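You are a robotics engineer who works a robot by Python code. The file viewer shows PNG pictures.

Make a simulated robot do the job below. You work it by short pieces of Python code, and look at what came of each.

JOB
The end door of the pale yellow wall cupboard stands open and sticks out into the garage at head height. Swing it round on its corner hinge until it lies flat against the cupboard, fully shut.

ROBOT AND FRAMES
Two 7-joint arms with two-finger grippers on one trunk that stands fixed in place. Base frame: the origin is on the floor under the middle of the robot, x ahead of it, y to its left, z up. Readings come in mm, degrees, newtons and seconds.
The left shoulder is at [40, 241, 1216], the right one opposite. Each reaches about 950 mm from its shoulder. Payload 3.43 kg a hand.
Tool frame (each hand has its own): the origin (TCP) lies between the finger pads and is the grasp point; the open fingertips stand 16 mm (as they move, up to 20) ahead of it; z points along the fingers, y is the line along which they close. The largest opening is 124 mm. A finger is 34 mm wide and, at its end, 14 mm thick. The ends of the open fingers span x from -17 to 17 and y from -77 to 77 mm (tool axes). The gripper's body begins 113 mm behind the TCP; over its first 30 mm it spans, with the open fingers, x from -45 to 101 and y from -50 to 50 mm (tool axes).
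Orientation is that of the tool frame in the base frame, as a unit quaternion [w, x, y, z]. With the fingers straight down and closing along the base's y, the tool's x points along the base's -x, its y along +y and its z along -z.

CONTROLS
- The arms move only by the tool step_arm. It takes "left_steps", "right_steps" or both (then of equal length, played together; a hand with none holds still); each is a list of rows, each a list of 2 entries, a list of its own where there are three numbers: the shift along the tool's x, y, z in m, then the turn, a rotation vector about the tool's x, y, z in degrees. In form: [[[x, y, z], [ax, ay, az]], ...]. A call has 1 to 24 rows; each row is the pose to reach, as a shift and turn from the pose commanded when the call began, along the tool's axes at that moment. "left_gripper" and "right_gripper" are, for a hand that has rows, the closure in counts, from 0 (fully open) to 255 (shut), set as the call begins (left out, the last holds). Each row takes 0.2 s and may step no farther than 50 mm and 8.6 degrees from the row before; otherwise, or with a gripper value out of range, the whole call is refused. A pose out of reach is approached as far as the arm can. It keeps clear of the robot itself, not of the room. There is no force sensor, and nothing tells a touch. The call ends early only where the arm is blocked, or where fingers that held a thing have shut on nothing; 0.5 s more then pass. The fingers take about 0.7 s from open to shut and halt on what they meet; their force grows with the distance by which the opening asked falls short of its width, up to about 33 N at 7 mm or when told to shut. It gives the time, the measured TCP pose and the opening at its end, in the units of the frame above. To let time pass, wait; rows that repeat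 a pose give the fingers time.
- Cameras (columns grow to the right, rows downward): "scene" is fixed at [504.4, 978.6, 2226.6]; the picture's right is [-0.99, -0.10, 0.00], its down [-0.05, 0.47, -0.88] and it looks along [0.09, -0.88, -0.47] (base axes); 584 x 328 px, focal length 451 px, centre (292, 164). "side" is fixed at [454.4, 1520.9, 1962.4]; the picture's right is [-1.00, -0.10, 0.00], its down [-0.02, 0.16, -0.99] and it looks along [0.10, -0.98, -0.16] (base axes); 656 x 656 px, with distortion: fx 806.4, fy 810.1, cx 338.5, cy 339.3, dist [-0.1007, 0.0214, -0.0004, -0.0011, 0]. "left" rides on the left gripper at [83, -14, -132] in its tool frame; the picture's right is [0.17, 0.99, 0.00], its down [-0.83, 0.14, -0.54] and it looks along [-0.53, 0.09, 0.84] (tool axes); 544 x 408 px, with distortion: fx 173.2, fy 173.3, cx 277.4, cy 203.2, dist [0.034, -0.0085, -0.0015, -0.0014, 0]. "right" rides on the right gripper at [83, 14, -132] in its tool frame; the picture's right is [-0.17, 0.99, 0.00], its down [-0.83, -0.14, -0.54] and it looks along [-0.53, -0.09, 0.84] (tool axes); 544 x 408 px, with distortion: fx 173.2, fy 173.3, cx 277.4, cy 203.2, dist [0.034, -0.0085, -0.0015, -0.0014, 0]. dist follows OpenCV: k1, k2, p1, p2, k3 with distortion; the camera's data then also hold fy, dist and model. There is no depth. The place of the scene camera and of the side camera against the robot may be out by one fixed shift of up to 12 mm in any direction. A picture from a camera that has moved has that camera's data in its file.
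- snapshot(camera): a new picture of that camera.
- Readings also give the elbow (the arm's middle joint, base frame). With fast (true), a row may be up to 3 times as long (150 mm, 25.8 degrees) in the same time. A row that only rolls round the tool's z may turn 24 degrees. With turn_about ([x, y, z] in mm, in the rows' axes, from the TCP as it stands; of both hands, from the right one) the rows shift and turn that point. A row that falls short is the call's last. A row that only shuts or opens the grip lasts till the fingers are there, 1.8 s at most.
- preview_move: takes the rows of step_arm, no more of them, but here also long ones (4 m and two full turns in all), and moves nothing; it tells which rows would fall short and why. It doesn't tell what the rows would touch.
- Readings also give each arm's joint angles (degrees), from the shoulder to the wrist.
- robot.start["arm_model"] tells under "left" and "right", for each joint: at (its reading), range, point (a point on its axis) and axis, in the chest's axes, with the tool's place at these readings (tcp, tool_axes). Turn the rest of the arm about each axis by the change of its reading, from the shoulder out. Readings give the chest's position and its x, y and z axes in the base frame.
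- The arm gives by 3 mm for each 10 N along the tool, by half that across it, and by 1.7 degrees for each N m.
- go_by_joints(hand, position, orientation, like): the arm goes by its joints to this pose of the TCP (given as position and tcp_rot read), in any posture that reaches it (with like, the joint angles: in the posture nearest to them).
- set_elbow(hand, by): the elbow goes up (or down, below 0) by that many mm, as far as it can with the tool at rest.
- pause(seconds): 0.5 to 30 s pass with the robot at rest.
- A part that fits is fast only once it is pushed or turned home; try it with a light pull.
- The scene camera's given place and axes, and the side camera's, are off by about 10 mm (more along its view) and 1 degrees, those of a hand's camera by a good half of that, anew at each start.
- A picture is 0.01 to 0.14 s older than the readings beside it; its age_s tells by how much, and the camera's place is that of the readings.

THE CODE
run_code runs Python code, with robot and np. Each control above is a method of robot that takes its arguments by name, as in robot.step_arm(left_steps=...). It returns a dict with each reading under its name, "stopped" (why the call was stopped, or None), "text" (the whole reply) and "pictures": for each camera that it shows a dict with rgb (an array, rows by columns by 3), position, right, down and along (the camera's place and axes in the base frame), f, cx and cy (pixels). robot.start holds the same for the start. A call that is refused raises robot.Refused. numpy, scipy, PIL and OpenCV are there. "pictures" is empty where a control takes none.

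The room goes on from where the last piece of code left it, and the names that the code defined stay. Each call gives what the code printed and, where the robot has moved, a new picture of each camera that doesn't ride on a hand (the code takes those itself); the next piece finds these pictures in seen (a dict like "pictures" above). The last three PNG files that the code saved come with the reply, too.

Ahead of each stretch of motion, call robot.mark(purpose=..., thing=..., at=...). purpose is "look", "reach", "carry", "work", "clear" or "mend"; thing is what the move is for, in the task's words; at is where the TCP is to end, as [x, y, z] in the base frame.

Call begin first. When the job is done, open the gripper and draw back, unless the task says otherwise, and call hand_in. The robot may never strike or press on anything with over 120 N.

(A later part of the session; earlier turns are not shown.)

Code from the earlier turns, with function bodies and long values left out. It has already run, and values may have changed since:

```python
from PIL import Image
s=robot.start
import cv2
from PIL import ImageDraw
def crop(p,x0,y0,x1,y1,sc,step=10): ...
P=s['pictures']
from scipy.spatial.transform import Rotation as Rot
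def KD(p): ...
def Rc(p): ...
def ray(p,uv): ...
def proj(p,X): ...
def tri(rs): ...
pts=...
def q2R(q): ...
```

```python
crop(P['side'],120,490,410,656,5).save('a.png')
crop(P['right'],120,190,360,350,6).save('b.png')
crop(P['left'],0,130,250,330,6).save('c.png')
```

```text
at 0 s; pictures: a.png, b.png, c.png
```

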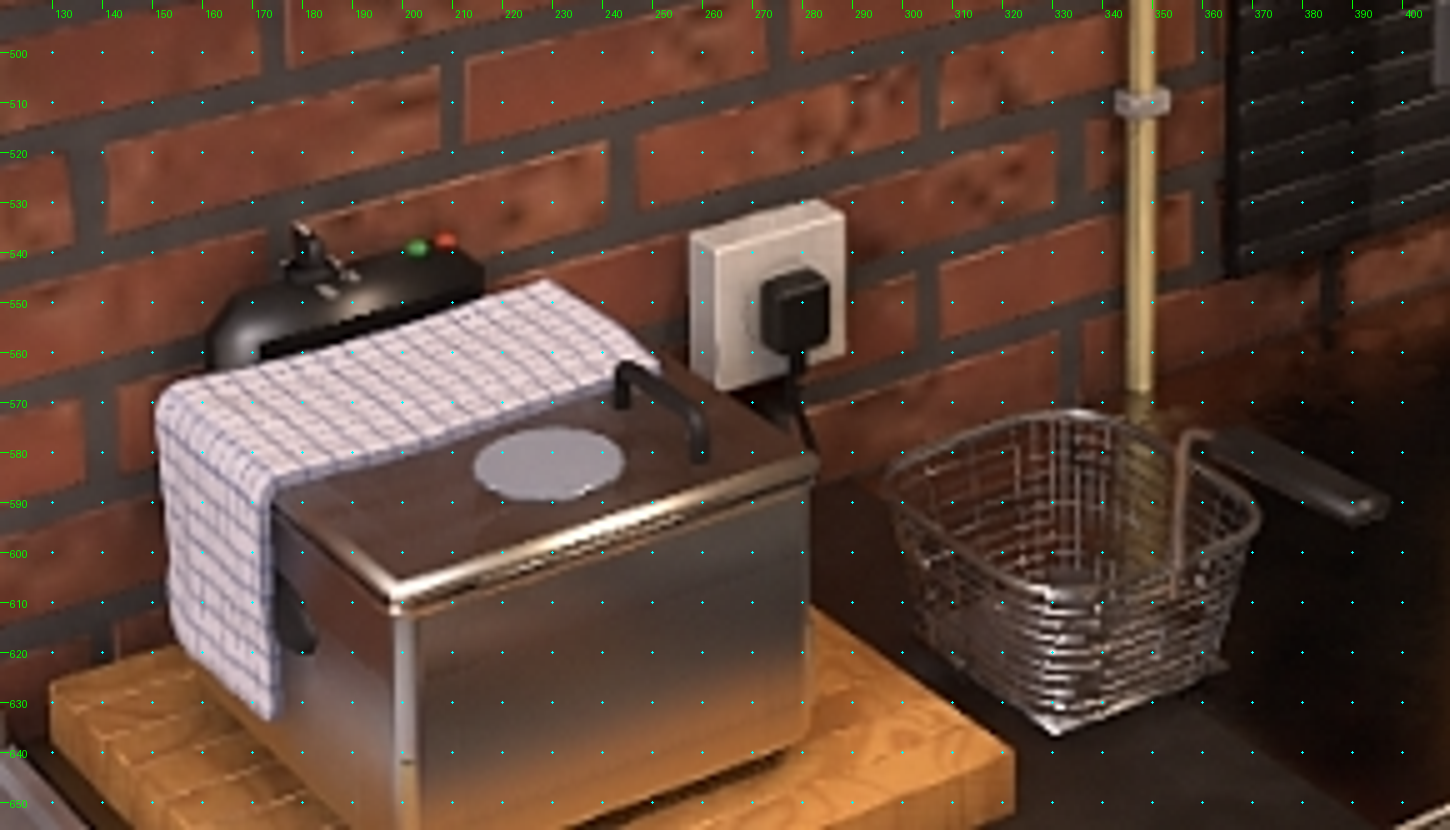

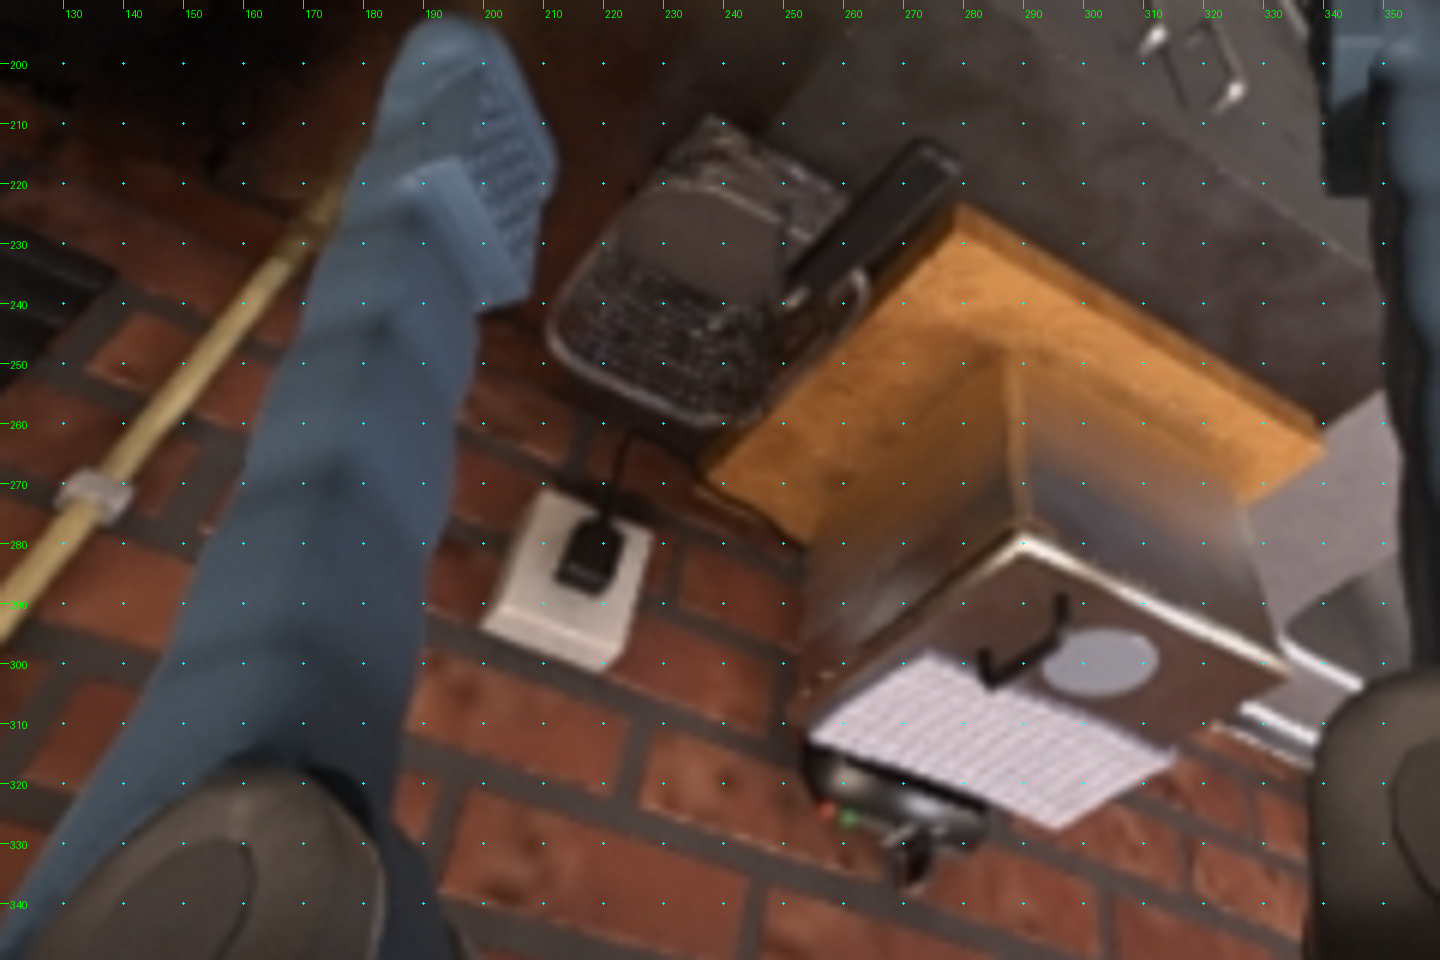

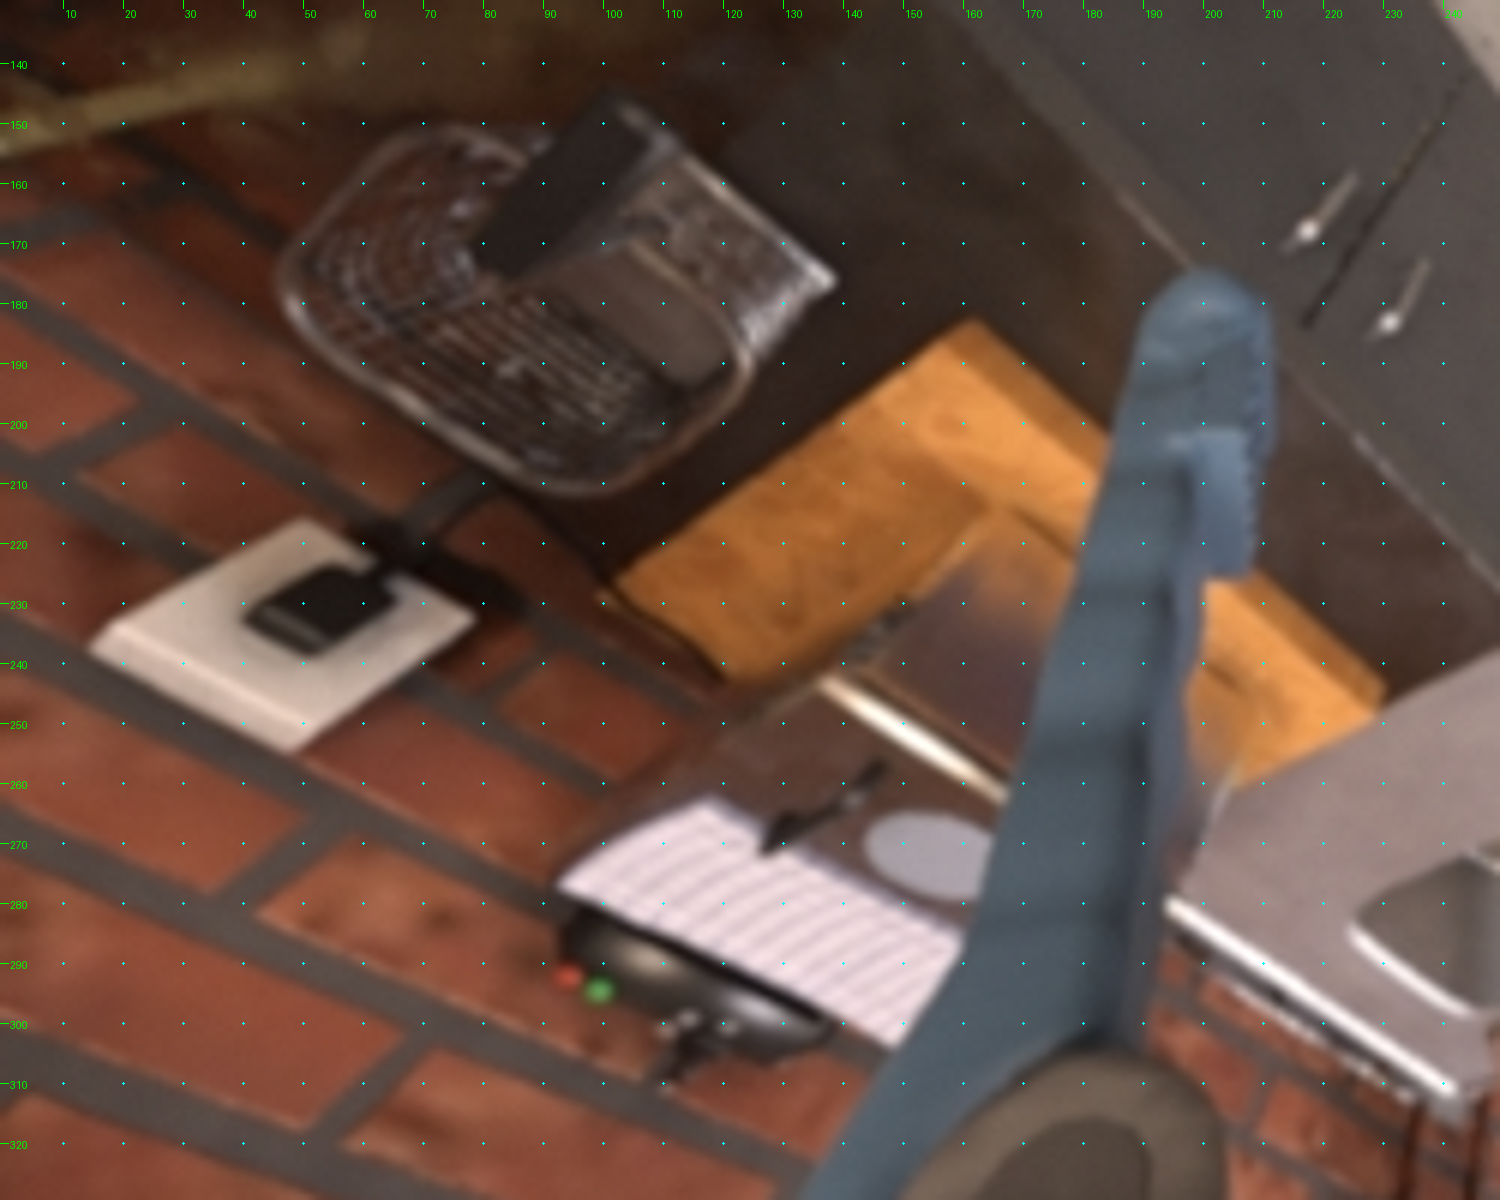

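```python
from scipy.optimize import least_squares
free={
'green':{'side':(203,538.8),'right':(261,325.7),'left':(99.3,294.5)},
'red':{'side':(208.7,537.4),'right':(257.3,324.5),'left':(94.2,292.2)},
'disc':{'side':(229.4,582.3),'right':(302.8,299.8),'left':(155.5,272),'scene':(213.6,295)},
'clamp':{'side':(348.1,509.8),'right':(135.2,272),'scene':(294.3,219.3)},
'sock_bl':{'side':(263.5,567.5),'right':(228.3,278.3),'left':(78.7,232.5),'scene':(238.3,263.2)},
'sock_br':{'side':(288.6,560),'right':(210,271),'left':(50,215.5),'scene':(255.3,255.5)},
'sock_trb':{'side':(283.3,529.3),'right':(199.6,294),'left':(14,237.7),'scene':(252.2,237.3)},
'sock_tlb':{'side':(257.5,536),'right':(220.3,301.5),'left':(48,255)},
'board':{'side':(322.3,639.5),'right':(279.5,227.5),'left':(158,187.5)},
'basket':{'side':(330.7,636.3),'left':(139,176),'scene':(281.5,315.8)},
'back_top':{'scene':pts['back_top'][0],'side':pts['back_top'][1]},
}
def toolpt(h,v,st=s): return np.array(st[h+'_position'])+q2R(st[h+'_tcp_rot'])@np.array(v,float)
known=[('side',toolpt('left',[0,70,16]),(429.8,588.8)),('side',toolpt('left',[0,-68,16]),(429,554.7)),
('scene',toolpt('right',[0,71,14]),(385.5,276.5)),('scene',toolpt('right',[0,-66,15]),(382.3,248)),('scene',toolpt('left',[0,-66,15]),(350,316.7)),
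('side',np.array(s['left_elbow']),(547.5,558))]
cams=['scene','side','left','right']
def adj(p,c):
    q=dict(p);R=Rot.from_rotvec(np.radians(c[3:])).as_matrix()
    q['position']=p['position']+c[:3]
    for k in('right','down','along'):q[k]=R@p[k]
    return q
names=['ox','oy','yaw','W','zb','zt','hd','hz0','hz1','th','ang','ex','ey']
m0=np.array([945,30,221,370,1535,2037,35,1585,1680,15,88,0,0.])
def model(m):
    ox,oy,yaw,W,zb,zt,hd,hz0,hz1,th,ang,ex,ey=m
    u=np.array([np.cos(np.radians(yaw)),np.sin(np.radians(yaw)),0]);n=np.array([u[1],-u[0],0]);z=np.array([0,0,1.])
    O=np.array([ox,oy,0])
    a=np.radians(ang);ud=u*np.cos(a)+n*np.sin(a);nd=n*np.cos(a)-u*np.sin(a)
    E=O+ex*u+ey*n; w=W-3
    return {'hinge_top':E+zt*z,'hinge_bot':E+zb*z,'free_top_o':E+w*ud+zt*z,'free_top_i':E+w*ud-th*nd+zt*z,
    'free_bot_o':E+w*ud+zb*z,'free_bot_i':E+w*ud-th*nd+zb*z,'h_top':E+(W-1.5-hd)*ud+hz1*z,'h_bot':E+(W-1.5-hd)*ud+hz0*z,
    'd2_top':O+(W+1.5)*u+zt*z,'d2_bot':O+(W+1.5)*u+zb*z,'h2_top':O+(W+hd)*u+hz1*z,'h2_bot':O+(W+hd)*u+hz0*z,
    'd23_bot':O+2*W*u+zb*z,'d34_bot':O+3*W*u+zb*z,'d4_bot':O+(4*W-1.5)*u+zb*z,
    'h3_top':O+(3*W-hd)*u+hz1*z,'h3_bot':O+(3*W-hd)*u+hz0*z,'h4_top':O+(3*W+hd)*u+hz1*z,'h4_bot':O+(3*W+hd)*u+hz0*z,
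    'carc_top':O-(th+1)*n+(zt+1.5)*z,'d23_top':O+2*W*u+zt*z,'d34_top':O+3*W*u+zt*z,'d4_top':O+(4*W-1.5)*u+zt*z}
obs=[(c,k,uv) for k,v in pts.items() if k!='back_top' for c,uv in zip(('scene','side'),v)]
obs+=[('side','d23_top',(452.2,174.3)),('side','d34_top',(552.7,178.8)),('side','d4_top',(632.4,182.6))]
fk=list(free)
f0=np.array([tri([ray(P[c],uv) for c,uv in free[k].items()])[0] for k in fk])
def res(x,verbose=False):
    C={c:adj(P[c],x[6*i:6*i+6]) for i,c in enumerate(cams)}
    m=x[24:37];F=x[37:].reshape(-1,3);M=model(m);r=[]
    for i,c in enumerate(cams):
        r+=list(x[6*i:6*i+3]/(10 if i<2 else 4))+list(x[6*i+3:6*i+6]/(0.7 if i<2 else 0.45))
    for c,k,uv in obs:
        e=proj(C[c],M[k])[0]-uv;r+=list(e/0.6)
        if verbose:print(c,k,e)
    for k,X in zip(fk,F):
        for c,uv in free[k].items():
            e=proj(C[c],X)[0]-uv;r+=list(e/0.6)
            if verbose:print(c,k,e)
    for c,X,uv in known:
        e=proj(C[c],X)[0]-uv;r+=list(e/1.0)
        if verbose:print(c,'known',e)
    return np.array(r)
sol=least_squares(res,np.r_[np.zeros(24),m0,f0.ravel()],loss='soft_l1',x_scale='jac')
res(sol.x,True)
cov=np.linalg.inv(sol.jac.T@sol.jac)
print(sol.x[:24].reshape(4,6))
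for i,k in enumerate(names):print(k,round(sol.x[24+i],1),'+-',round(np.sqrt(cov[24+i,24+i]),1))
for k,v in model(sol.x[24:37]).items():print(k,v)
```

```text
scene carc_top [0.2 0.4]
side carc_top [0.2 0.4]
scene hinge_top [-0.4 -0.8]
side hinge_top [-0.1  0.1]
scene free_top_o [-0.8  0.1]
side free_top_o [-1.2 -0. ]
scene free_top_i [ 0.2 -0. ]
side free_top_i [ 0.3 -0.2]
scene free_bot_o [0.  0.4]
side free_bot_o [ 0.1 -0.3]
scene free_bot_i [-0.4  0.6]
side free_bot_i [0.2 0.1]
scene hinge_bot [ 0.  -0.5]
side hinge_bot [ 0.1 -0.3]
scene h_top [ 0.7 -0.5]
side h_top [0.1 0.2]
scene h_bot [ 0.7 -0.1]
side h_bot [0.  0.1]
scene d2_top [0.3 0.3]
side d2_top [-0.  -0.1]
scene d2_bot [-0.5  0.3]
side d2_bot [-1.3  0.2]
scene h2_top [-0.  -0.5]
side h2_top [ 0.1 -0. ]
scene h2_bot [ 0.1 -0.5]
side h2_bot [0.1 0.2]
scene d23_bot [0.  0.2]
side d23_bot [-0.   0.5]
scene d34_bot [0.2 0.3]
side d34_bot [ 0.4 -1.2]
scene h3_top [-0.1  0. ]
side h3_top [-0.2  0.1]
scene h3_bot [-0.4  0.1]
side h3_bot [-0.6 -0.2]
scene h4_top [-0.1  0.2]
side h4_top [-0.3  0.1]
scene h4_bot [-0.3 -0.1]
side h4_bot [-0.4  0. ]
scene d4_bot [ 0.3 -0.4]
side d4_bot [ 0.2 -0.1]
side d23_top [0.1 0.1]
side d34_top [ 0.4 -0.1]
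side d4_top [ 0.5 -0.1]
side green [0. 0.]
right green [-0.1 -0.2]
left green [0.  0.2]
side red [-0.1 -0. ]
right red [ 0.1 -0.2]
left red [-0.1  0.1]
side disc [-0.1 -0.3]
right disc [-0.3 -0.3]
left disc [0.5 0.1]
scene disc [ 0.3 -0.1]
side clamp [-0.  0.]
right clamp [-0.   0.1]
scene clamp [0.1 0.1]
side sock_bl [-0.2  0.3]
right sock_bl [0.1 0.3]
left sock_bl [-0.2  0. ]
scene sock_bl [0.5 0. ]
side sock_br [0.  0.1]
right sock_br [-0.2 -0. ]
left sock_br [0.  0.3]
scene sock_br [0.1 0.1]
side sock_trb [ 0.1 -0.4]
right sock_trb [ 0.1 -0. ]
left sock_trb [ 0.2 -0.3]
scene sock_trb [-0.4 -0.2]
side sock_tlb [-0. -0.]
right sock_tlb [0. 0.]
left sock_tlb [ 0.  -0.1]
side board [-0.1  0.3]
right board [0.7 0.5]
left board [-0.6 -0.5]
side basket [-0.   0.1]
left basket [0.1 0. ]
scene basket [ 0.1 -0.2]
scene back_top [-0.1 -0. ]
side back_top [0.1 0.1]
side known [ 0.2 -0.1]
side known [-0.   0.3]
scene known [-0.  -0.2]
scene known [-0.1  0.5]
scene known [-0.6  0.7]
side known [ 0.1 -0.2]
[[-0.2  4.9 -4.7 -0.9  0.9  0. ]
 [ 4.6  6.1 -7.2  0.2  0.3  0. ]
 [-2.4 -0.5 -0.  -0.1  0.2  0. ]
 [ 2.8  2.3 -1.6  0.2  0.2  0.3]]
ox 979.8 +- 3.5
oy -40.6 +- 5.8
yaw 222.6 +- 0.2
W 411.2 +- 2.4
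zb 1502.6 +- 2.5
zt 2028.0 +- 3.6
hd 40.4 +- 0.8
hz0 1548.3 +- 2.5
hz1 1648.7 +- 2.6
th 13.4 +- 1.0
ang 89.9 +- 0.2
ex 1.5 +- 2.0
ey 2.9 +- 3.1
hinge_top [ 976.6  -39.5 2028. ]
hinge_bot [ 976.6  -39.5 1502.6]
free_top_o [ 699.6  260.3 2028. ]
free_top_i [ 689.7  251.2 2028. ]
free_bot_o [ 699.6  260.3 1502.6]
free_bot_i [ 689.7  251.2 1502.6]
h_top [ 726.   231.7 1648.7]
h_bot [ 726.   231.7 1548.3]
d2_top [ 676.1 -320.2 2028. ]
d2_bot [ 676.1 -320.2 1502.6]
h2_top [ 647.5 -346.6 1648.7]
h2_bot [ 647.5 -346.6 1548.3]
d23_bot [ 374.8 -597.8 1502.6]
d34_bot [  72.3 -876.3 1502.6]
d4_bot [ -229.1 -1153.9  1502.6]
h3_top [ 102.  -849.  1648.7]
h3_bot [ 102.  -849.  1548.3]
h4_top [  42.5 -903.7 1648.7]
h4_bot [  42.5 -903.7 1548.3]
carc_top [ 989.5  -51.3 2029.5]
d23_top [ 374.8 -597.8 2028. ]
d34_top [  72.3 -876.3 2028. ]
d4_top [ -229.1 -1153.9  2028. ]
at 0 s; pictures: none, as the robot has not moved
```

```python
mfit=sol.x[24:37].copy();cal={c:sol.x[6*i:6*i+6].copy() for i,c in enumerate(cams)}
AM=s['arm_model']['left'];CH=np.array(s['chest position'])
def fk_(q):
    R=np.eye(3);t=np.zeros(3);ps=[]
    for i in range(7):
        a=np.array(AM['axis'][i]);a=a/np.linalg.norm(a);p=np.array(AM['point'][i])
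        ps.append(R@p+t+CH)
        Ri=Rot.from_rotvec(a*np.radians(q[i]-AM['at'][i])).as_matrix()
        t=t+R@(p-Ri@p);R=R@Ri
    return R@np.array(AM['tcp'])+t+CH,R@np.array(AM['tool_axes']).T,np.array(ps)
lo,hi=np.array(AM['range']).T
def ik(p,R,q0,w=0.03):
    def f(q):
        a,B,_=fk_(q)
        return np.r_[a-p,3*np.degrees(Rot.from_matrix(B@R.T).as_rotvec()),w*(q-q0)*np.array([1,1,1,1,.5,.5,.3])]
    r=least_squares(f,np.clip(q0,lo+1.1,hi-1.1),bounds=(lo+1,hi-1));return r.x,np.linalg.norm(r.fun[:6])
yaw0=mfit[2];U=np.array([np.cos(np.radians(yaw0)),np.sin(np.radians(yaw0)),0]);N=np.array([U[1],-U[0],0]);Z=np.array([0,0,1.])
H=np.array([mfit[0],mfit[1],0])+1.5*U
def dframe(a):
    a=np.radians(a);return U*np.cos(a)+N*np.sin(a),N*np.cos(a)-U*np.sin(a)
def ori(yaw,pitch,roll):
    # roll 0: tool x (camera side) down
    y,p=np.radians([yaw,pitch]);z=np.array([np.cos(p)*np.cos(y),np.cos(p)*np.sin(y),np.sin(p)])
    yy=np.array([-np.sin(y),np.cos(y),0]);x=np.cross(yy,z)
    return np.c_[x,yy,z]@Rot.from_euler('z',roll,degrees=True).as_matrix()
from scipy.spatial.transform import Slerp
q0=np.array(s['left_joint angles']);p0=np.array(s['left_position']);R0=q2R(s['left_tcp_rot'])
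for roll in(0,-30,-60,-90,30):
    ud,nd=dframe(90);p1=H+350*ud+35*nd+1520*Z;R1=ori(-60,40,roll)
    print('roll',roll,'turn',np.degrees(Rot.from_matrix(R0.T@R1).magnitude()),R1[:,0])
    sl=Slerp([0,1],Rot.from_matrix([R0,R1]));q=q0
    for t in np.linspace(0,1,13)[1:]:
        q,e=ik(p0+(p1-p0)*t,sl(t).as_matrix(),q)
        if round(t*12)%4==0:print('  ',round(t,2),q,round(e,1),fk_(q)[2][3])
    for a in np.linspace(90,0,10):
        ud,nd=dframe(a);q,e=ik(H+350*ud+20*nd+1520*Z,ori(-60+13*(90-a)/90,40,roll),q)
        if a%30==0:print('  a',a,q,round(e,1),fk_(q)[2][3])
```

```text
roll 0 turn 137.05830560284758 [ 0.3 -0.6 -0.8]
   0.33 [ 135.7   51.2  -93.1  100.7  -94.7   87.3 -160.4] 0.0 [ 219.   507.5 1396.1]
   0.67 [ 103.3   59.   -68.4   97.2  -89.1   38.3 -171. ] 3.1 [ 245.9  540.3 1276.2]
   1.0 [  95.4   34.3  -69.4   45.4 -142.6  -55.4  -85. ] 0.1 [ 357.1  423.8 1256.7]
  a 90.0 [  94.6   36.6  -69.3   51.7 -141.8  -51.1  -88.7] 0.0 [ 350.3  436.2 1251.7]
  a 60.0 [  85.6   39.3  -59.6   93.5  -98.8  -14.4 -164.3] 0.0 [ 341.3  452.8 1208.7]
  a 30.0 [  68.9    0.3  -32.4   91.4 -163.    17.  -157.6] 0.0 [ 391.9  226.4 1108.6]
  a 0.0 [  84.3  -22.   -34.3   44.6 -146.4   -9.3 -171. ] 6.1 [ 374.6   88.  1208.7]
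roll -30 turn 131.76126928974443 [-0.2 -0.7 -0.7]
   0.33 [ 133.9   51.4  -93.3   95.2  -85.6   87.6 -160.1] 0.0 [ 224.   508.3 1389.8]
   0.67 [  88.8   51.5  -45.2   88.7  -87.    56.8 -171. ] 1.3 [ 286.3  514.3 1232.8]
   1.0 [  73.3   29.9  -23.9   78.   -90.    21.  -171. ] 63.1 [ 358.9  413.1 1150.1]
  a 90.0 [  72.5   29.9  -23.8   80.   -90.    20.9 -171. ] 58.8 [ 357.9  413.2 1145.7]
  a 60.0 [  70.2   27.   -32.6   95.   -90.1    9.5 -171. ] 4.9 [ 363.7  393.  1127.7]
  a 30.0 [  67.3   -2.5  -29.    91.4 -155.1   18.7 -139.9] 0.0 [ 388.1  210.5 1099.9]
  a 0.0 [  84.4  -22.   -36.3   45.4 -120.8  -10.1 -164.9] 0.0 [ 374.2   87.1 1208.4]
roll -60 turn 129.90087462920968 [-0.6 -0.7 -0.4]
   0.33 [ 132.1   50.4  -93.8   88.9  -77.9   90.8 -160.4] 0.0 [ 233.   503.6 1387.1]
   0.67 [ 101.5   53.6  -65.6   79.6  -58.5   56.3 -171. ] 0.1 [ 273.2  519.6 1276.2]
   1.0 [  73.1   17.7   -3.7   67.4  -90.    46.7 -171. ] 39.3 [ 384.   351.2 1144. ]
  a 90.0 [  72.1   17.3   -3.6   69.6  -90.    46.6 -171. ] 34.9 [ 383.4  348.6 1137.5]
  a 60.0 [  63.2    9.9  -11.2   93.5 -103.1   33.3 -157.4] 0.0 [ 377.4  298.8 1080. ]
  a 30.0 [  64.    -9.4  -21.2   91.4 -144.    24.5 -132.5] 0.0 [ 376.6  170.8 1084.5]
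  a 0.0 [  84.4  -22.   -36.3   45.4 -120.7  -10.1 -135. ] 0.0 [ 374.2   87.1 1208.4]
roll -90 turn 131.67687199638667 [-0.9 -0.5 -0. ]
   0.33 [ 130.4   48.1  -94.8   81.6  -72.    96.7 -160.9] 0.0 [ 246.1  493.4 1387.3]
   0.67 [ 112.5   51.6  -85.3   69.8  -35.6   64.  -171. ] 0.0 [ 272.4  509.  1314.8]
   1.0 [  79.5   11.5    8.3   49.2  -89.3   67.  -171. ] 5.3 [ 398.3  318.9 1181.1]
  a 90.0 [  78.2   10.5    8.9   51.9  -89.8   67.3 -171. ] 0.4 [ 398.6  312.9 1172.6]
  a 60.0 [  62.2   -0.7   -0.    93.5 -114.3   46.8 -134. ] 0.0 [ 379.   237.3 1072.3]
  a 30.0 [  61.5  -17.2  -13.    91.4 -139.9   32.  -119.8] 0.0 [ 360.9  126.2 1076.8]
  a 0.0 [  84.4  -22.   -36.3   45.4 -120.7  -10.2 -105. ] 0.0 [ 374.2   87.1 1208.5]
roll 30 turn 145.26825120328354 [ 0.7 -0.2 -0.7]
   0.33 [ 137.5   49.7  -93.6  105.2 -104.7   90.  -161.7] 0.0 [ 218.1  500.5 1406.9]
   0.67 [ 124.1   61.   -96.   103.4 -105.4   24.7 -161.1] 0.0 [ 212.1  546.6 1328. ]
   1.0 [ 108.9   34.8 -105.6   45.4 -104.1  -65.  -123.9] 0.0 [ 344.1  425.8 1310.8]
  a 90.0 [ 109.8   37.1 -105.4   51.7 -103.2  -62.  -128.6] 0.0 [ 335.2  438.6 1313.1]
  a 60.0 [ 137.8   31.9 -138.9   93.5  -47.   -69.3 -171. ] 0.1 [ 274.   417.5 1438.6]
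  a 30.0 [ 143.3    1.7 -146.    89.9  -10.6  -84.2 -171. ] 11.3 [ 280.4  234.9 1494.4]
  a 0.0 [ 121.   -22.  -146.    35.6  -23.   -56.4 -171. ] 26.4 [ 339.5   88.  1365.1]
at 0 s; pictures: none, as the robot has not moved
```

```python
import time
def jac(q):
    p,R,ps=fk_(q);Rr=np.eye(3);J=np.zeros((6,7))
    for i in range(7):
        a=np.array(AM['axis'][i]);a=a/np.linalg.norm(a);aw=Rr@a
        J[:3,i]=np.cross(aw,p-ps[i])/300;J[3:,i]=aw
        Rr=Rr@Rot.from_rotvec(a*np.radians(q[i]-AM['at'][i])).as_matrix()
    return p,R,J
def dik(p,R,q):
    q=q.copy()
    for _ in range(3):
        a,B,J=jac(q);e=np.r_[(p-a)/300,Rot.from_matrix(R@B.T).as_rotvec()]
        q+=np.degrees(J.T@np.linalg.solve(J@J.T+1e-4*np.eye(6),e))
    return q
# closed fingertip corners in the tool frame
TIP=np.array([[x,y,z] for x,z in((17,13),(-17,13),(13,19),(-13,19)) for y in(-12,12)],float)
def pushpose(a,R,r,zc,gap):
    ud,nd=dframe(a);c=H+r*ud+zc*Z      # tip centre goes over this door point
    p=c-R@np.array([0,0,14.]);d=((p+TIP@R.T-H)@nd).min()
    return p+(gap-d)*nd
def sim(o1,o2,r=345,zc=1530,verbose=False):
    R1=ori(*o1);R2=ori(*o2);p1=pushpose(90,R1,r,zc,20);Q=[];q=q0
    sl=Slerp([0,1],Rot.from_matrix([R0,R1]))
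    w0=p0-245*R0[:,2];w1=p1-245*R1[:,2]
    for t in np.linspace(0,1,11)[1:]:
        R=sl(t).as_matrix();q=dik(w0+(w1-w0)*t+245*R[:,2],R,q);Q.append(q)
    sl=Slerp([0,1],Rot.from_matrix([R1,R2]))
    for a in np.linspace(90,0,10):
        R=sl(1-a/90).as_matrix();q=dik(pushpose(a,R,r,zc,0),R,q);Q.append(q)
    Q=np.array(Q)
    if verbose:print(Q)
    return Q
t0=time.time()
for o1,o2 in[((-58,40,-90),(-60,20,-90)),((-58,40,-110),(-65,20,-90)),((-58,40,-130),(-65,20,-110))]:
    print(o1,o2,np.degrees(Rot.from_matrix(R0.T@ori(*o1)).magnitude()));sim(o1,o2,verbose=True)
print(time.time()-t0)
def rows_from(pc,Rc_,poses):
    return [[(Rc_.T@(p-pc)/1000).tolist(),np.degrees(Rot.from_matrix(Rc_.T@R).as_rotvec()).tolist()] for p,R in poses]
def plan(o1,o2,r=345,zc=1530):
    R1=ori(*o1);R2=ori(*o2);p1=pushpose(90,R1,r,zc,20);out=[]
    sl=Slerp([0,1],Rot.from_matrix([R0,R1]));w0=p0-245*R0[:,2];w1=p1-245*R1[:,2]
    for t in np.linspace(0,1,11)[1:]:
        R=sl(t).as_matrix();out.append((w0+(w1-w0)*t+245*R[:,2],R))
    sl=Slerp([0,1],Rot.from_matrix([R1,R2]))
    for a in np.linspace(90,0,10):
        R=sl(1-a/90).as_matrix();out.append((pushpose(a,R,r,zc,0),R))
    return out
pv=robot.preview_move(left_steps=rows_from(p0,R0,plan((-58,40,-110),(-65,20,-90))));print(pv)
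```

```text
(-58, 40, -90) (-60, 20, -90) 131.92306315366318
[[ 128.4   36.4  -90.5   93.8  -94.1  118.5 -154.5]
 [ 120.4   38.5  -83.7   92.5  -91.6  105.6 -148. ]
 [ 113.2   39.9  -77.5   90.4  -88.9   93.2 -144.1]
 [ 106.4   40.6  -71.4   87.5  -85.3   81.6 -142.4]
 [ 100.    40.4  -65.    83.8  -80.8   71.2 -142.9]
 [  94.    39.3  -58.    79.2  -75.1   62.3 -145.9]
 [  88.6   37.1  -50.1   73.6  -68.3   55.8 -151.5]
 [  84.1   33.5  -41.2   66.8  -61.2   52.1 -159.6]
 [  81.5   29.   -31.5   58.4  -54.5   51.7 -169.5]
 [  81.7   24.2  -21.9   47.5  -48.6   54.7 -180.8]
 [  78.5   25.2  -21.7   55.5  -48.2   49.3 -176.5]
 [  73.7   29.2  -25.1   73.   -49.4   36.2 -163.1]
 [  73.6   32.5  -31.6   84.7  -51.3   24.4 -150.6]
 [  78.4   35.2  -42.5   92.1  -53.1   12.3 -137.8]
 [  88.6   36.4  -58.3   95.4  -52.2   -0.4 -125.9]
 [ 100.    33.3  -73.6   94.6  -46.3  -10.8 -119.9]
 [ 106.2   26.2  -81.1   89.7  -40.4  -14.9 -119.9]
 [ 108.2   17.2  -83.2   80.5  -39.5  -13.6 -120.3]
 [ 106.5    6.8  -79.5   66.5  -46.1   -6.2 -121.2]
 [ 100.6   -7.7  -61.    45.5  -60.8   10.8 -134.1]]
(-58, 40, -110) (-65, 20, -90) 135.19413509966031
[[ 128.    36.4  -90.    93.7  -92.8  119.4 -153.4]
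 [ 119.8   38.5  -82.9   92.4  -88.9  107.1 -145.7]
 [ 112.5   39.8  -76.6   90.3  -84.9   95.3 -140.7]
 [ 105.8   40.4  -70.5   87.4  -80.5   84.3 -137.9]
 [  99.6   40.2  -64.2   83.6  -75.4   74.3 -137.2]
 [  93.8   39.2  -57.6   78.9  -69.6   65.9 -138.6]
 [  88.7   37.   -50.2   73.2  -63.2   59.3 -142. ]
 [  84.6   33.8  -42.2   66.3  -56.6   55.1 -147.2]
 [  82.3   29.6  -33.5   57.7  -50.5   53.4 -154.1]
 [  82.5   25.   -24.7   46.5  -44.9   54.7 -162.5]
 [  79.3   26.2  -24.4   54.6  -44.4   49.  -158.3]
 [  74.6   29.9  -26.8   71.6  -45.3   37.2 -148.6]
 [  74.1   32.3  -31.8   83.   -47.    26.9 -140.1]
 [  77.2   33.5  -39.7   89.9  -49.1   17.3 -132.1]
 [  83.5   33.1  -50.2   92.9  -50.6    8.1 -124.5]
 [  91.4   30.1  -61.2   91.8  -50.3    0.5 -119.2]
 [  97.3   23.8  -68.5   86.6  -49.6   -3.1 -117.9]
 [  99.2   14.8  -69.5   76.9  -52.    -0.6 -120. ]
 [  97.4    3.5  -62.5   62.7  -58.6    8.8 -128. ]
 [  97.6  -11.8  -47.2   39.2  -63.    23.9 -150.3]]
(-58, 40, -130) (-65, 20, -110) 139.84322741877196
[[ 127.8   36.4  -89.7   93.7  -91.4  120.6 -152.4]
 [ 119.5   38.5  -82.4   92.4  -86.2  109.  -143.5]
 [ 112.1   39.8  -76.    90.3  -81.    97.7 -137.3]
 [ 105.5   40.4  -70.    87.4  -75.6   87.2 -133.3]
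 [  99.4   40.2  -64.    83.6  -69.9   77.6 -131.1]
 [  93.9   39.2  -57.7   79.   -63.8   69.2 -130.8]
 [  89.    37.3  -51.    73.3  -57.5   62.5 -132. ]
 [  85.2   34.4  -43.8   66.4  -51.3   57.5 -134.6]
 [  83.    30.6  -36.2   57.8  -45.4   54.4 -138.6]
 [  83.2   26.2  -28.2   46.6  -40.2   53.8 -144. ]
 [  80.    27.6  -27.9   54.7  -39.5   48.  -140.2]
 [  75.6   31.5  -30.    71.8  -39.8   35.8 -131.3]
 [  75.2   33.7  -34.7   83.   -40.9   25.5 -123.7]
 [  78.4   34.6  -42.1   90.   -42.4   15.9 -116.7]
 [  84.5   33.6  -51.8   92.9  -43.2    7.1 -110.5]
 [  91.6   29.9  -61.4   91.8  -42.8    0.3 -106.6]
 [  96.9   23.4  -67.8   86.4  -42.3   -2.7 -105.8]
 [  99.1   14.9  -69.4   77.1  -44.3   -0.6 -107.7]
 [  98.5    4.2  -64.7   62.9  -49.8    7.4 -114. ]
 [  98.8  -10.9  -51.3   39.   -55.5   22.5 -132.9]]
0.0870206356048584
{'stopped': None, 'text': 'every row is in reach', 'every row is in reach': '', 'pictures': {}}
at 0 s; pictures: scene, side
```

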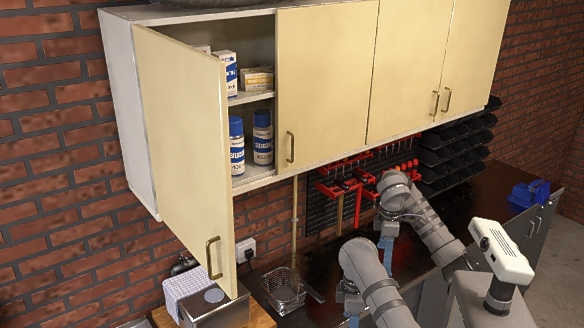

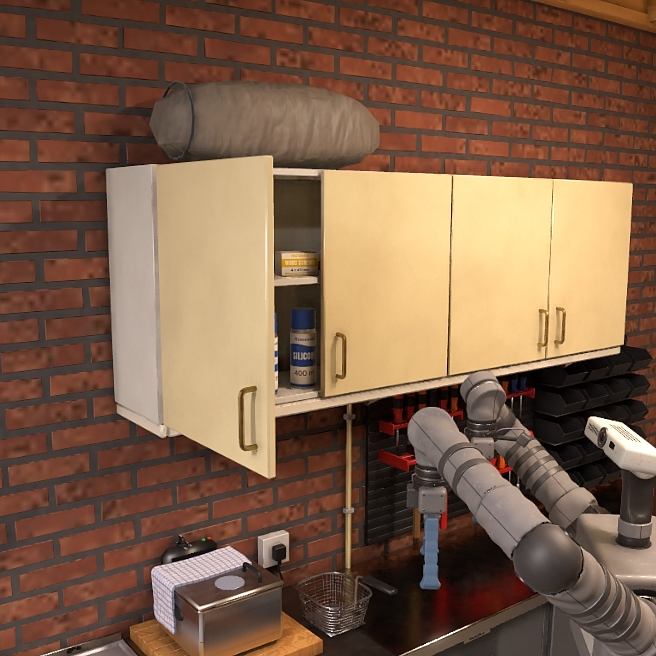

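```python
ZB,ZT,WD=mfit[4],mfit[5],mfit[3]-3
def box(x,y,z,n=5): return np.array([[a,b,c] for a in np.linspace(*x,n) for b in np.linspace(*y,n) for c in np.linspace(*z,n)])
FING=np.vstack([TIP]+[[[x,y*(14+max(0,-z)*0.28),z] for x in(-16,0,16) for y in(-1,0,1)] for z in np.linspace(-113,10,20)])
BODY=np.vstack([box((-55,45),(-55,55),(-200,-113)),box((45,115),(-50,50),(-180,-113))])
def ddoor(X,a):
    ud,nd=dframe(a);L=np.c_[(X-H)@ud,(X-H)@nd,X[:,2]]
    def db(lo_,hi_):return np.linalg.norm(np.maximum(0,np.maximum(np.array(lo_)-L,L-np.array(hi_))),axis=1).min()
    return db([0,-16,ZB],[WD,0,ZT]),db([363,0,1542],[375,38,1655])
RC,ZC=335,1533
def pushori(a):
    t=np.clip((90-a)/90,0,1)
    return ori(-60-14*np.sin(np.pi*t),40-20*np.sin(np.pi*t/2),-120+10*t)
def push(a,gap=0):
    R=pushori(a);return pushpose(a,R,RC,ZC,gap),R
pc1,Rc1=push(90);w1=pc1-245*Rc1[:,2]
Rpre=ori(-51,39,-120);wpre=w1+np.array([0,0,0]);ppre=wpre+245*Rpre[:,2]
def prof(n,na=3,nd_=4):
    v=np.ones(n)
    v[:na]=np.arange(1,na+1)/(na+1)
    if nd_:v[-nd_:]=np.arange(nd_,0,-1)/(nd_+1)
    return np.cumsum(v)/v.sum()
sl=Slerp([0,1],Rot.from_matrix([R0,Rpre]));w0=p0-245*R0[:,2]
reach=[]
for t in np.clip(prof(21),0,1):
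    R=sl(t).as_matrix();tw=t+0.45*t*(1-t)
    reach.append((w0+(wpre-w0)*tw+245*R[:,2],R))
def check(poses,angs,q,pp,Rp):
    for (p,R),a in zip(poses,angs):
        q=dik(p,R,q);ps=fk_(q)[2];arm=np.linspace(ps[3],ps[5],10)
        print(round(a,1),p,'step %.0f %.1f'%(np.linalg.norm(p-pp),np.degrees(Rot.from_matrix(Rp.T@R).magnitude())),'fing',np.array(ddoor(p+FING@R.T,a)),'body %.0f arm %.0f'%(min(ddoor(p+BODY@R.T,a)),min(ddoor(arm,a))-60),q.round())
        pp,Rp=p,R
    return q
qq=check(reach,[90]*len(reach),q0,p0,R0)
angs=np.linspace(90,0,19);sw=[push(a) for a in angs]
check(sw,angs,qq,ppre,Rpre)
print(robot.preview_move(left_steps=rows_from(p0,R0,reach[::2]+[push(a) for a in np.linspace(90,-2,13)]))['text'])
print(robot.preview_move(left_steps=rows_from(p0,R0,reach))['text'])
```

```text
90 [ 430.8  140.5 1306.1] step 7 2.0 fing [265.2 308.5] body 211 arm 218 [ 136.   34.  -98.   94.  -96.  130. -163.]
90 [ 442.3  134.3 1299.5] step 15 4.0 fing [259.3 303.6] body 200 arm 206 [ 133.   35.  -95.   94.  -95.  126. -159.]
90 [ 459.7  125.  1292. ] step 21 5.9 fing [251.2 296.9] body 187 arm 187 [ 129.   37.  -92.   93.  -93.  121. -155.]
90 [ 483.1  112.9 1286.1] step 27 7.9 fing [241.6 286.5] body 171 arm 164 [ 124.   38.  -88.   92.  -91.  113. -151.]
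90 [ 506.9  101.7 1284.9] step 26 7.9 fing [230.2 272.8] body 155 arm 143 [ 119.   39.  -85.   91.  -89.  106. -147.]
90 [ 530.8   91.9 1288.1] step 26 7.9 fing [215.9 253.5] body 137 arm 123 [ 114.   40.  -81.   89.  -86.  100. -144.]
90 [ 554.7   84.1 1295.3] step 26 7.9 fing [197.1 233.5] body 117 arm 107 [ 110.   41.  -78.   87.  -84.   93. -142.]
90 [ 578.5   78.8 1306.2] step 27 7.9 fing [176.  212.7] body 94 arm 95 [ 106.   41.  -74.   85.  -81.   87. -140.]
90 [ 602.1   76.2 1320.4] step 28 7.9 fing [154.1 191.4] body 73 arm 86 [ 103.   41.  -71.   82.  -78.   81. -139.]
90 [ 625.2   76.9 1337.4] step 29 7.9 fing [131.5 169.8] body 58 arm 81 [  99.   40.  -67.   79.  -74.   76. -139.]
90 [ 647.7   81.  1356.5] step 30 7.9 fing [108.6 148.2] body 53 arm 80 [  96.   40.  -63.   76.  -71.   71. -139.]
90 [ 669.5   88.7 1377.4] step 31 7.9 fing [ 86.  127.5] body 52 arm 83 [  93.   39.  -59.   73.  -68.   66. -139.]
90 [ 690.3  100.1 1399.3] step 32 7.9 fing [ 65.3 108.8] body 49 arm 87 [  91.   37.  -55.   70.  -64.   62. -140.]
90 [ 710.   115.3 1421.7] step 33 7.9 fing [49.5 94.1] body 41 arm 94 [  88.   36.  -51.   67.  -61.   58. -141.]
90 [ 728.5  134.2 1444. ] step 35 7.9 fing [37.2 83.4] body 29 arm 100 [  86.   34.  -46.   64.  -57.   55. -143.]
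90 [ 745.6  156.6 1465.6] step 36 7.9 fing [25.  67.4] body 25 arm 108 [  85.   32.  -42.   60.  -54.   52. -145.]
90 [ 761.2  182.3 1485.9] step 36 7.9 fing [ 0.3 46.9] body 36 arm 116 [  83.   30.  -37.   57.  -50.   49. -147.]
90 [ 772.5  205.1 1500.9] step 29 6.3 fing [ 0.  32.6] body 43 arm 123 [  83.   28.  -33.   54.  -48.   48. -149.]
90 [ 780.2  223.3 1511.2] step 22 4.7 fing [11.6 21.6] body 49 arm 128 [  82.   26.  -30.   51.  -46.   46. -150.]
90 [ 785.   235.9 1517.6] step 15 3.2 fing [23.4 14.3] body 49 arm 131 [  82.   25.  -27.   50.  -45.   46. -152.]
90 [ 787.3  242.4 1520.7] step 8 1.6 fing [28.6 13.8] body 50 arm 133 [  82.   25.  -26.   49.  -44.   45. -152.]
90.0 [ 761.3  227.8 1524. ] step 30 9.1 fing [0. 4.] body 56 arm 133 [  82.   25.  -27.   49.  -43.   53. -151.]
85.0 [ 739.2  208.3 1524.3] step 29 2.7 fing [0.  3.4] body 60 arm 137 [  80.   27.  -28.   57.  -43.   50. -146.]
80.0 [ 718.9  186.6 1524.7] step 30 2.7 fing [0. 3.] body 64 arm 142 [  79.   28.  -30.   63.  -43.   47. -142.]
75.0 [ 700.7  163.3 1525. ] step 30 2.6 fing [0.  3.3] body 69 arm 148 [  79.   29.  -31.   68.  -43.   45. -138.]
70.0 [ 684.8  138.5 1525.3] step 29 2.4 fing [0.  3.2] body 75 arm 155 [  79.   30.  -33.   72.  -44.   43. -135.]
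65.0 [ 671.1  112.2 1525.7] step 30 2.2 fing [0.  3.2] body 81 arm 162 [  80.   30.  -35.   75.  -44.   41. -132.]
60.0 [ 659.8   84.5 1526. ] step 30 2.0 fing [0.  4.6] body 87 arm 169 [  81.   29.  -38.   77.  -45.   38. -129.]
55.0 [ 650.9   55.7 1526.3] step 30 1.7 fing [0.  6.7] body 92 arm 171 [  82.   28.  -40.   78.  -46.   36. -127.]
50.0 [ 644.6   26.1 1526.6] step 30 1.5 fing [0. 9.] body 98 arm 172 [  83.   27.  -43.   79.  -47.   34. -125.]
45.0 [ 640.9   -4.  1526.9] step 30 1.4 fing [ 0.  11.3] body 98 arm 172 [  85.   25.  -45.   79.  -48.   31. -123.]
40.0 [ 640.   -34.3 1527.2] step 30 1.4 fing [ 0.  13.2] body 99 arm 173 [  87.   23.  -48.   79.  -49.   28. -121.]
35.0 [ 641.6  -64.2 1527.4] step 30 1.5 fing [ 0.  13.4] body 100 arm 175 [  89.   21.  -51.   78.  -50.   25. -119.]
30.0 [ 645.6  -92.8 1527.6] step 29 1.6 fing [ 0.  13.6] body 102 arm 177 [  92.   18.  -54.   76.  -52.   22. -117.]
25.0 [ 652.  -121.  1527.8] step 29 1.9 fing [ 0.  13.9] body 104 arm 178 [  94.   15.  -57.   73.  -53.   19. -115.]
20.0 [ 660.7 -148.6 1527.9] step 29 2.1 fing [ 0.  14.2] body 106 arm 180 [  96.   12.  -60.   70.  -53.   16. -113.]
15.0 [ 671.7 -175.4 1528.1] step 29 2.3 fing [ 0.  14.5] body 108 arm 182 [  98.    8.  -62.   66.  -54.   14. -112.]
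10.0 [ 685.  -201.1 1528.1] step 29 2.5 fing [ 0.  14.8] body 109 arm 183 [  99.    4.  -63.   60.  -55.   12. -112.]
5.0 [ 700.4 -225.6 1528.2] step 29 2.6 fing [ 0.  15.1] body 110 arm 185 [ 100.   -1.  -63.   53.  -56.   12. -114.]
0.0 [ 717.8 -248.6 1528.2] step 29 2.7 fing [ 0.  15.5] body 112 arm 186 [ 101.   -8.  -59.   43.  -57.   13. -120.]
every row is in reach
every row is in reach
at 0 s; pictures: scene, side
```

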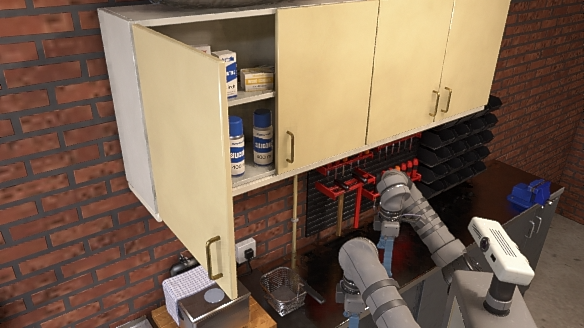

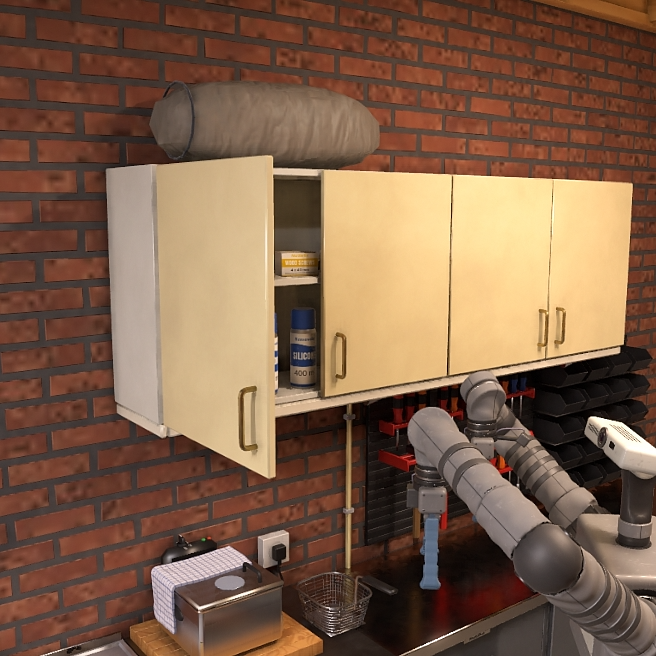

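```python
RC,ZC=328,1531
def pushori(a):
    t=np.clip((90-a)/90,0,1)
    return ori(-59-15*np.sin(np.pi*t),42-22*(0.5*t+0.5*np.sin(np.pi*t/2)),-120+10*t)
pc1,Rc1=push(90);w1=pc1-245*Rc1[:,2]
Rpre=ori(-51,41.5,-120);ppre=w1+245*Rpre[:,2];print(pc1,ppre)
sl=Slerp([0,1],Rot.from_matrix([R0,Rpre]))
def bez(Ps,t):
    Ps=np.array(Ps,float)
    while len(Ps)>1:Ps=Ps[:-1]*(1-t)+Ps[1:]*t
    return Ps[0]
reach=[(bez([p0,[555,125,1250],[765,205,1290],ppre],t),sl(t).as_matrix()) for t in np.clip(prof(21),0,1)]
qq=check(reach,[90]*len(reach),q0,p0,R0)
print(np.array([p-245*R[:,2] for p,R in reach])[::2])
angs=np.linspace(90,0,19);sw=[push(a) for a in angs]
check(sw,angs,qq,ppre,Rpre)
print(robot.preview_move(left_steps=rows_from(p0,R0,reach[::2]+[push(a) for a in np.linspace(90,-2,13)]))['text'])
print(robot.preview_move(left_steps=rows_from(p0,R0,reach))['text'])
```

```text
[ 766.1  222.4 1521.6] [ 787.8  235.8 1520. ]
90 [ 430.7  142.8 1307.3] step 6 2.0 fing [264.4 307.7] body 210 arm 217 [ 136.   34.  -98.   94.  -96.  130. -163.]
90 [ 442.2  141.7 1302.7] step 12 4.0 fing [256.6 301.3] body 199 arm 203 [ 134.   36.  -96.   94.  -95.  127. -161.]
90 [ 460.1  140.8 1296.7] step 19 6.0 fing [245.8 292.5] body 184 arm 182 [ 130.   38.  -93.   93.  -94.  122. -158.]
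90 [ 484.9  141.2 1290.5] step 26 8.0 fing [231.1 275.8] body 164 arm 157 [ 125.   41.  -90.   92.  -91.  115. -155.]
90 [ 510.5  143.  1286.6] step 26 8.0 fing [212.  253.4] body 141 arm 136 [ 120.   44.  -86.   90.  -89.  109. -153.]
90 [ 536.7  146.3 1285. ] step 26 8.0 fing [187.4 231.6] body 115 arm 121 [ 115.   46.  -83.   88.  -85.  102. -152.]
90 [ 563.   150.7 1285.8] step 27 8.0 fing [165.1 212.2] body 96 arm 115 [ 110.   47.  -80.   85.  -82.   96. -152.]
90 [ 589.3  156.1 1289.1] step 27 8.0 fing [146.4 196.1] body 91 arm 117 [ 106.   48.  -77.   82.  -77.   91. -152.]
90 [ 615.2  162.4 1295. ] step 27 8.0 fing [132.4 183.9] body 96 arm 126 [ 101.   48.  -74.   78.  -73.   86. -154.]
90 [ 640.4  169.3 1303.6] step 28 8.0 fing [124.  175.8] body 105 arm 139 [  97.   48.  -70.   74.  -68.   82. -155.]
90 [ 664.7  176.8 1315.1] step 28 8.0 fing [120.9 171.4] body 111 arm 152 [  94.   47.  -66.   70.  -63.   78. -157.]
90 [ 687.7  184.7 1329.4] step 28 8.0 fing [120.4 169.6] body 111 arm 165 [  90.   45.  -63.   66.  -58.   74. -158.]
90 [ 709.1  192.7 1346.8] step 29 8.0 fing [116.6 165.2] body 109 arm 175 [  88.   43.  -59.   62.  -53.   71. -160.]
90 [ 728.7  200.8 1367.3] step 29 8.0 fing [107.1 151.9] body 105 arm 182 [  86.   41.  -55.   58.  -49.   68. -161.]
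90 [ 746.   208.7 1391. ] step 30 8.0 fing [ 92.2 133.1] body 98 arm 184 [  84.   38.  -51.   55.  -45.   64. -161.]
90 [ 760.9  216.4 1418. ] step 32 8.0 fing [ 63.5 106.5] body 91 arm 181 [  83.   35.  -46.   52.  -41.   60. -162.]
90 [ 773.1  223.6 1448.5] step 34 8.0 fing [36.3 77. ] body 81 arm 171 [  82.   32.  -42.   51.  -37.   55. -161.]
90 [ 780.6  228.8 1475.4] step 28 6.4 fing [27.3 52. ] body 73 arm 158 [  82.   30.  -39.   50.  -34.   51. -161.]
90 [ 784.8  232.5 1497. ] step 22 4.8 fing [21.2 33.7] body 62 arm 146 [  82.   28.  -36.   49.  -32.   47. -161.]
90 [ 787.   234.8 1512.2] step 15 3.2 fing [24.5 20.8] body 53 arm 136 [  83.   27.  -34.   49.  -30.   44. -161.]
90 [ 787.8  235.8 1520. ] step 8 1.6 fing [24.7 14.7] body 48 arm 130 [  83.   26.  -33.   49.  -30.   43. -161.]
[[ 430.   151.5 1552.1]
 [ 454.8  190.5 1536.5]
 [ 494.6  254.2 1504.4]
 [ 533.2  314.3 1465.7]
 [ 569.3  365.4 1424.2]
 [ 601.7  403.1 1384.6]
 [ 629.4  424.3 1352.5]
 [ 651.2  427.2 1333.6]
 [ 666.   411.6 1333.5]
 [ 671.4  390.1 1347.6]
 [ 672.3  378.4 1357.7]]
90.0 [ 766.1  222.4 1521.6] step 26 8.0 fing [ 0.  10.2] body 53 arm 130 [  83.   26.  -34.   49.  -29.   50. -159.]
85.0 [ 744.5  203.3 1521.9] step 29 2.8 fing [0.  9.5] body 56 arm 135 [  81.   28.  -35.   57.  -29.   46. -154.]
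80.0 [ 724.6  182.1 1522.2] step 29 2.7 fing [0.  9.1] body 61 arm 140 [  80.   30.  -36.   63.  -28.   44. -151.]
75.0 [ 706.7  159.2 1522.5] step 29 2.6 fing [0. 9.] body 65 arm 146 [  80.   31.  -38.   67.  -28.   41. -148.]
70.0 [ 691.1  135.  1522.8] step 29 2.4 fing [0.  9.5] body 71 arm 153 [  80.   31.  -40.   71.  -28.   39. -145.]
65.0 [ 677.7  109.2 1523.1] step 29 2.2 fing [ 0.  10.2] body 77 arm 161 [  81.   31.  -41.   74.  -29.   37. -143.]
60.0 [ 666.6   82.1 1523.4] step 29 1.9 fing [ 0. 12.] body 84 arm 168 [  82.   30.  -43.   76.  -29.   35. -141.]
55.0 [ 657.8   54.  1523.7] step 29 1.7 fing [ 0.  14.2] body 90 arm 172 [  83.   29.  -46.   77.  -30.   33. -139.]
50.0 [ 651.6   25.  1524. ] step 30 1.5 fing [ 0.  16.3] body 95 arm 173 [  85.   28.  -48.   78.  -30.   30. -138.]
45.0 [ 648.    -4.4 1524.3] step 30 1.4 fing [ 0.  18.4] body 98 arm 174 [  86.   26.  -50.   78.  -31.   28. -136.]
40.0 [ 647.   -34.1 1524.5] step 30 1.4 fing [ 0.  20.5] body 99 arm 176 [  88.   24.  -53.   78.  -32.   25. -135.]
35.0 [ 648.5  -63.  1524.8] step 29 1.6 fing [ 0.  20.7] body 101 arm 178 [  90.   21.  -55.   77.  -32.   22. -134.]
30.0 [ 652.3  -91.  1525.1] step 28 1.8 fing [ 0. 21.] body 103 arm 179 [  92.   19.  -58.   75.  -33.   19. -132.]
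25.0 [ 658.5 -118.6 1525.3] step 28 2.1 fing [ 0.  21.2] body 106 arm 181 [  94.   16.  -60.   72.  -33.   16. -131.]
20.0 [ 667.  -145.7 1525.5] step 28 2.3 fing [ 0.  21.5] body 107 arm 183 [  97.   12.  -63.   69.  -34.   14. -130.]
15.0 [ 677.7 -172.  1525.7] step 28 2.6 fing [ 0.  21.7] body 109 arm 184 [  99.    9.  -65.   65.  -34.   11. -129.]
10.0 [ 690.7 -197.3 1525.9] step 28 2.8 fing [ 0.  21.9] body 110 arm 186 [ 100.    5.  -67.   60.  -35.    9. -129.]
5.0 [ 705.7 -221.4 1526.1] step 28 2.9 fing [ 0.  22.1] body 112 arm 187 [ 102.   -0.  -68.   53.  -35.    9. -129.]
0.0 [ 722.8 -244.1 1526.2] step 28 2.9 fing [ 0.  22.4] body 113 arm 189 [ 103.   -6.  -67.   44.  -36.   10. -132.]
every row is in reach
every row is in reach
at 0 s; pictures: scene, side
```

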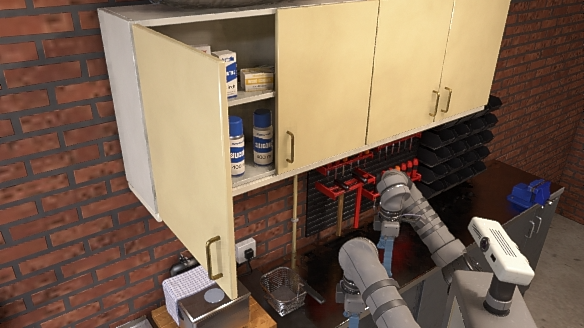

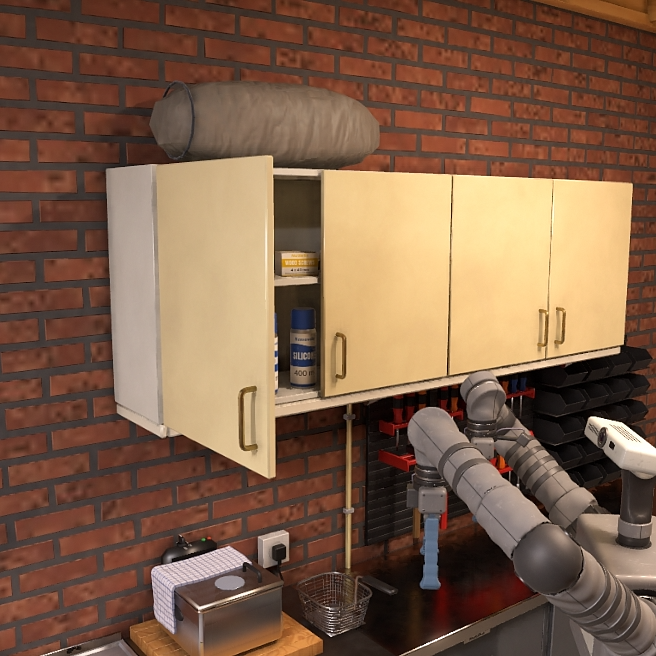

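```python
robot.mark(purpose='reach',thing='end door of the wall cupboard',at=ppre.round().tolist())
r1=robot.step_arm(left_steps=rows_from(p0,R0,reach),left_gripper=255)
cmd=reach[-1]
print(r1['text']);print(ppre,np.degrees(Rot.from_matrix(Rpre.T@q2R(r1['left_tcp_rot'])).magnitude()))
L1=robot.snapshot(camera='left')['pictures']['left']
Image.fromarray(L1['rgb']).resize((1088,816),Image.BICUBIC).save('l.png')
```

```text
t: 4.7
left_position: [788.5, 235.7, 1521.0]
left_tcp_rot: [-0.069, 0.231, -0.34, 0.909]
left_finger_gap: 0.0
left_joint angles: [83.0, 25.3, -31.8, 48.1, -31.8, 44.3, -160.2]
left_elbow: [378.6, 380.4, 1200.4]
right_position: [314.7, -170.0, 1310.2]
right_tcp_rot: [0.0, 0.001, 1.0, 0.0]
right_finger_gap: 124.2
right_joint angles: [131.4, 42.7, -78.0, 112.3, -101.3, 145.1, -155.4]
right_elbow: [251.8, -466.3, 1412.3]
left joints allow a turn about the tool's z of: [20.0, -360.0]
chest position: [0.5, 0.2, 1215.8]
chest axes: [[1.0, 0.0, 0.0001], [0.0, 1.0, 0.0], [-0.0001, 0.0, 1.0]]
[ 787.8  235.8 1520. ] 0.3869155304052522
at 5 s; pictures: scene, side, l.png
```

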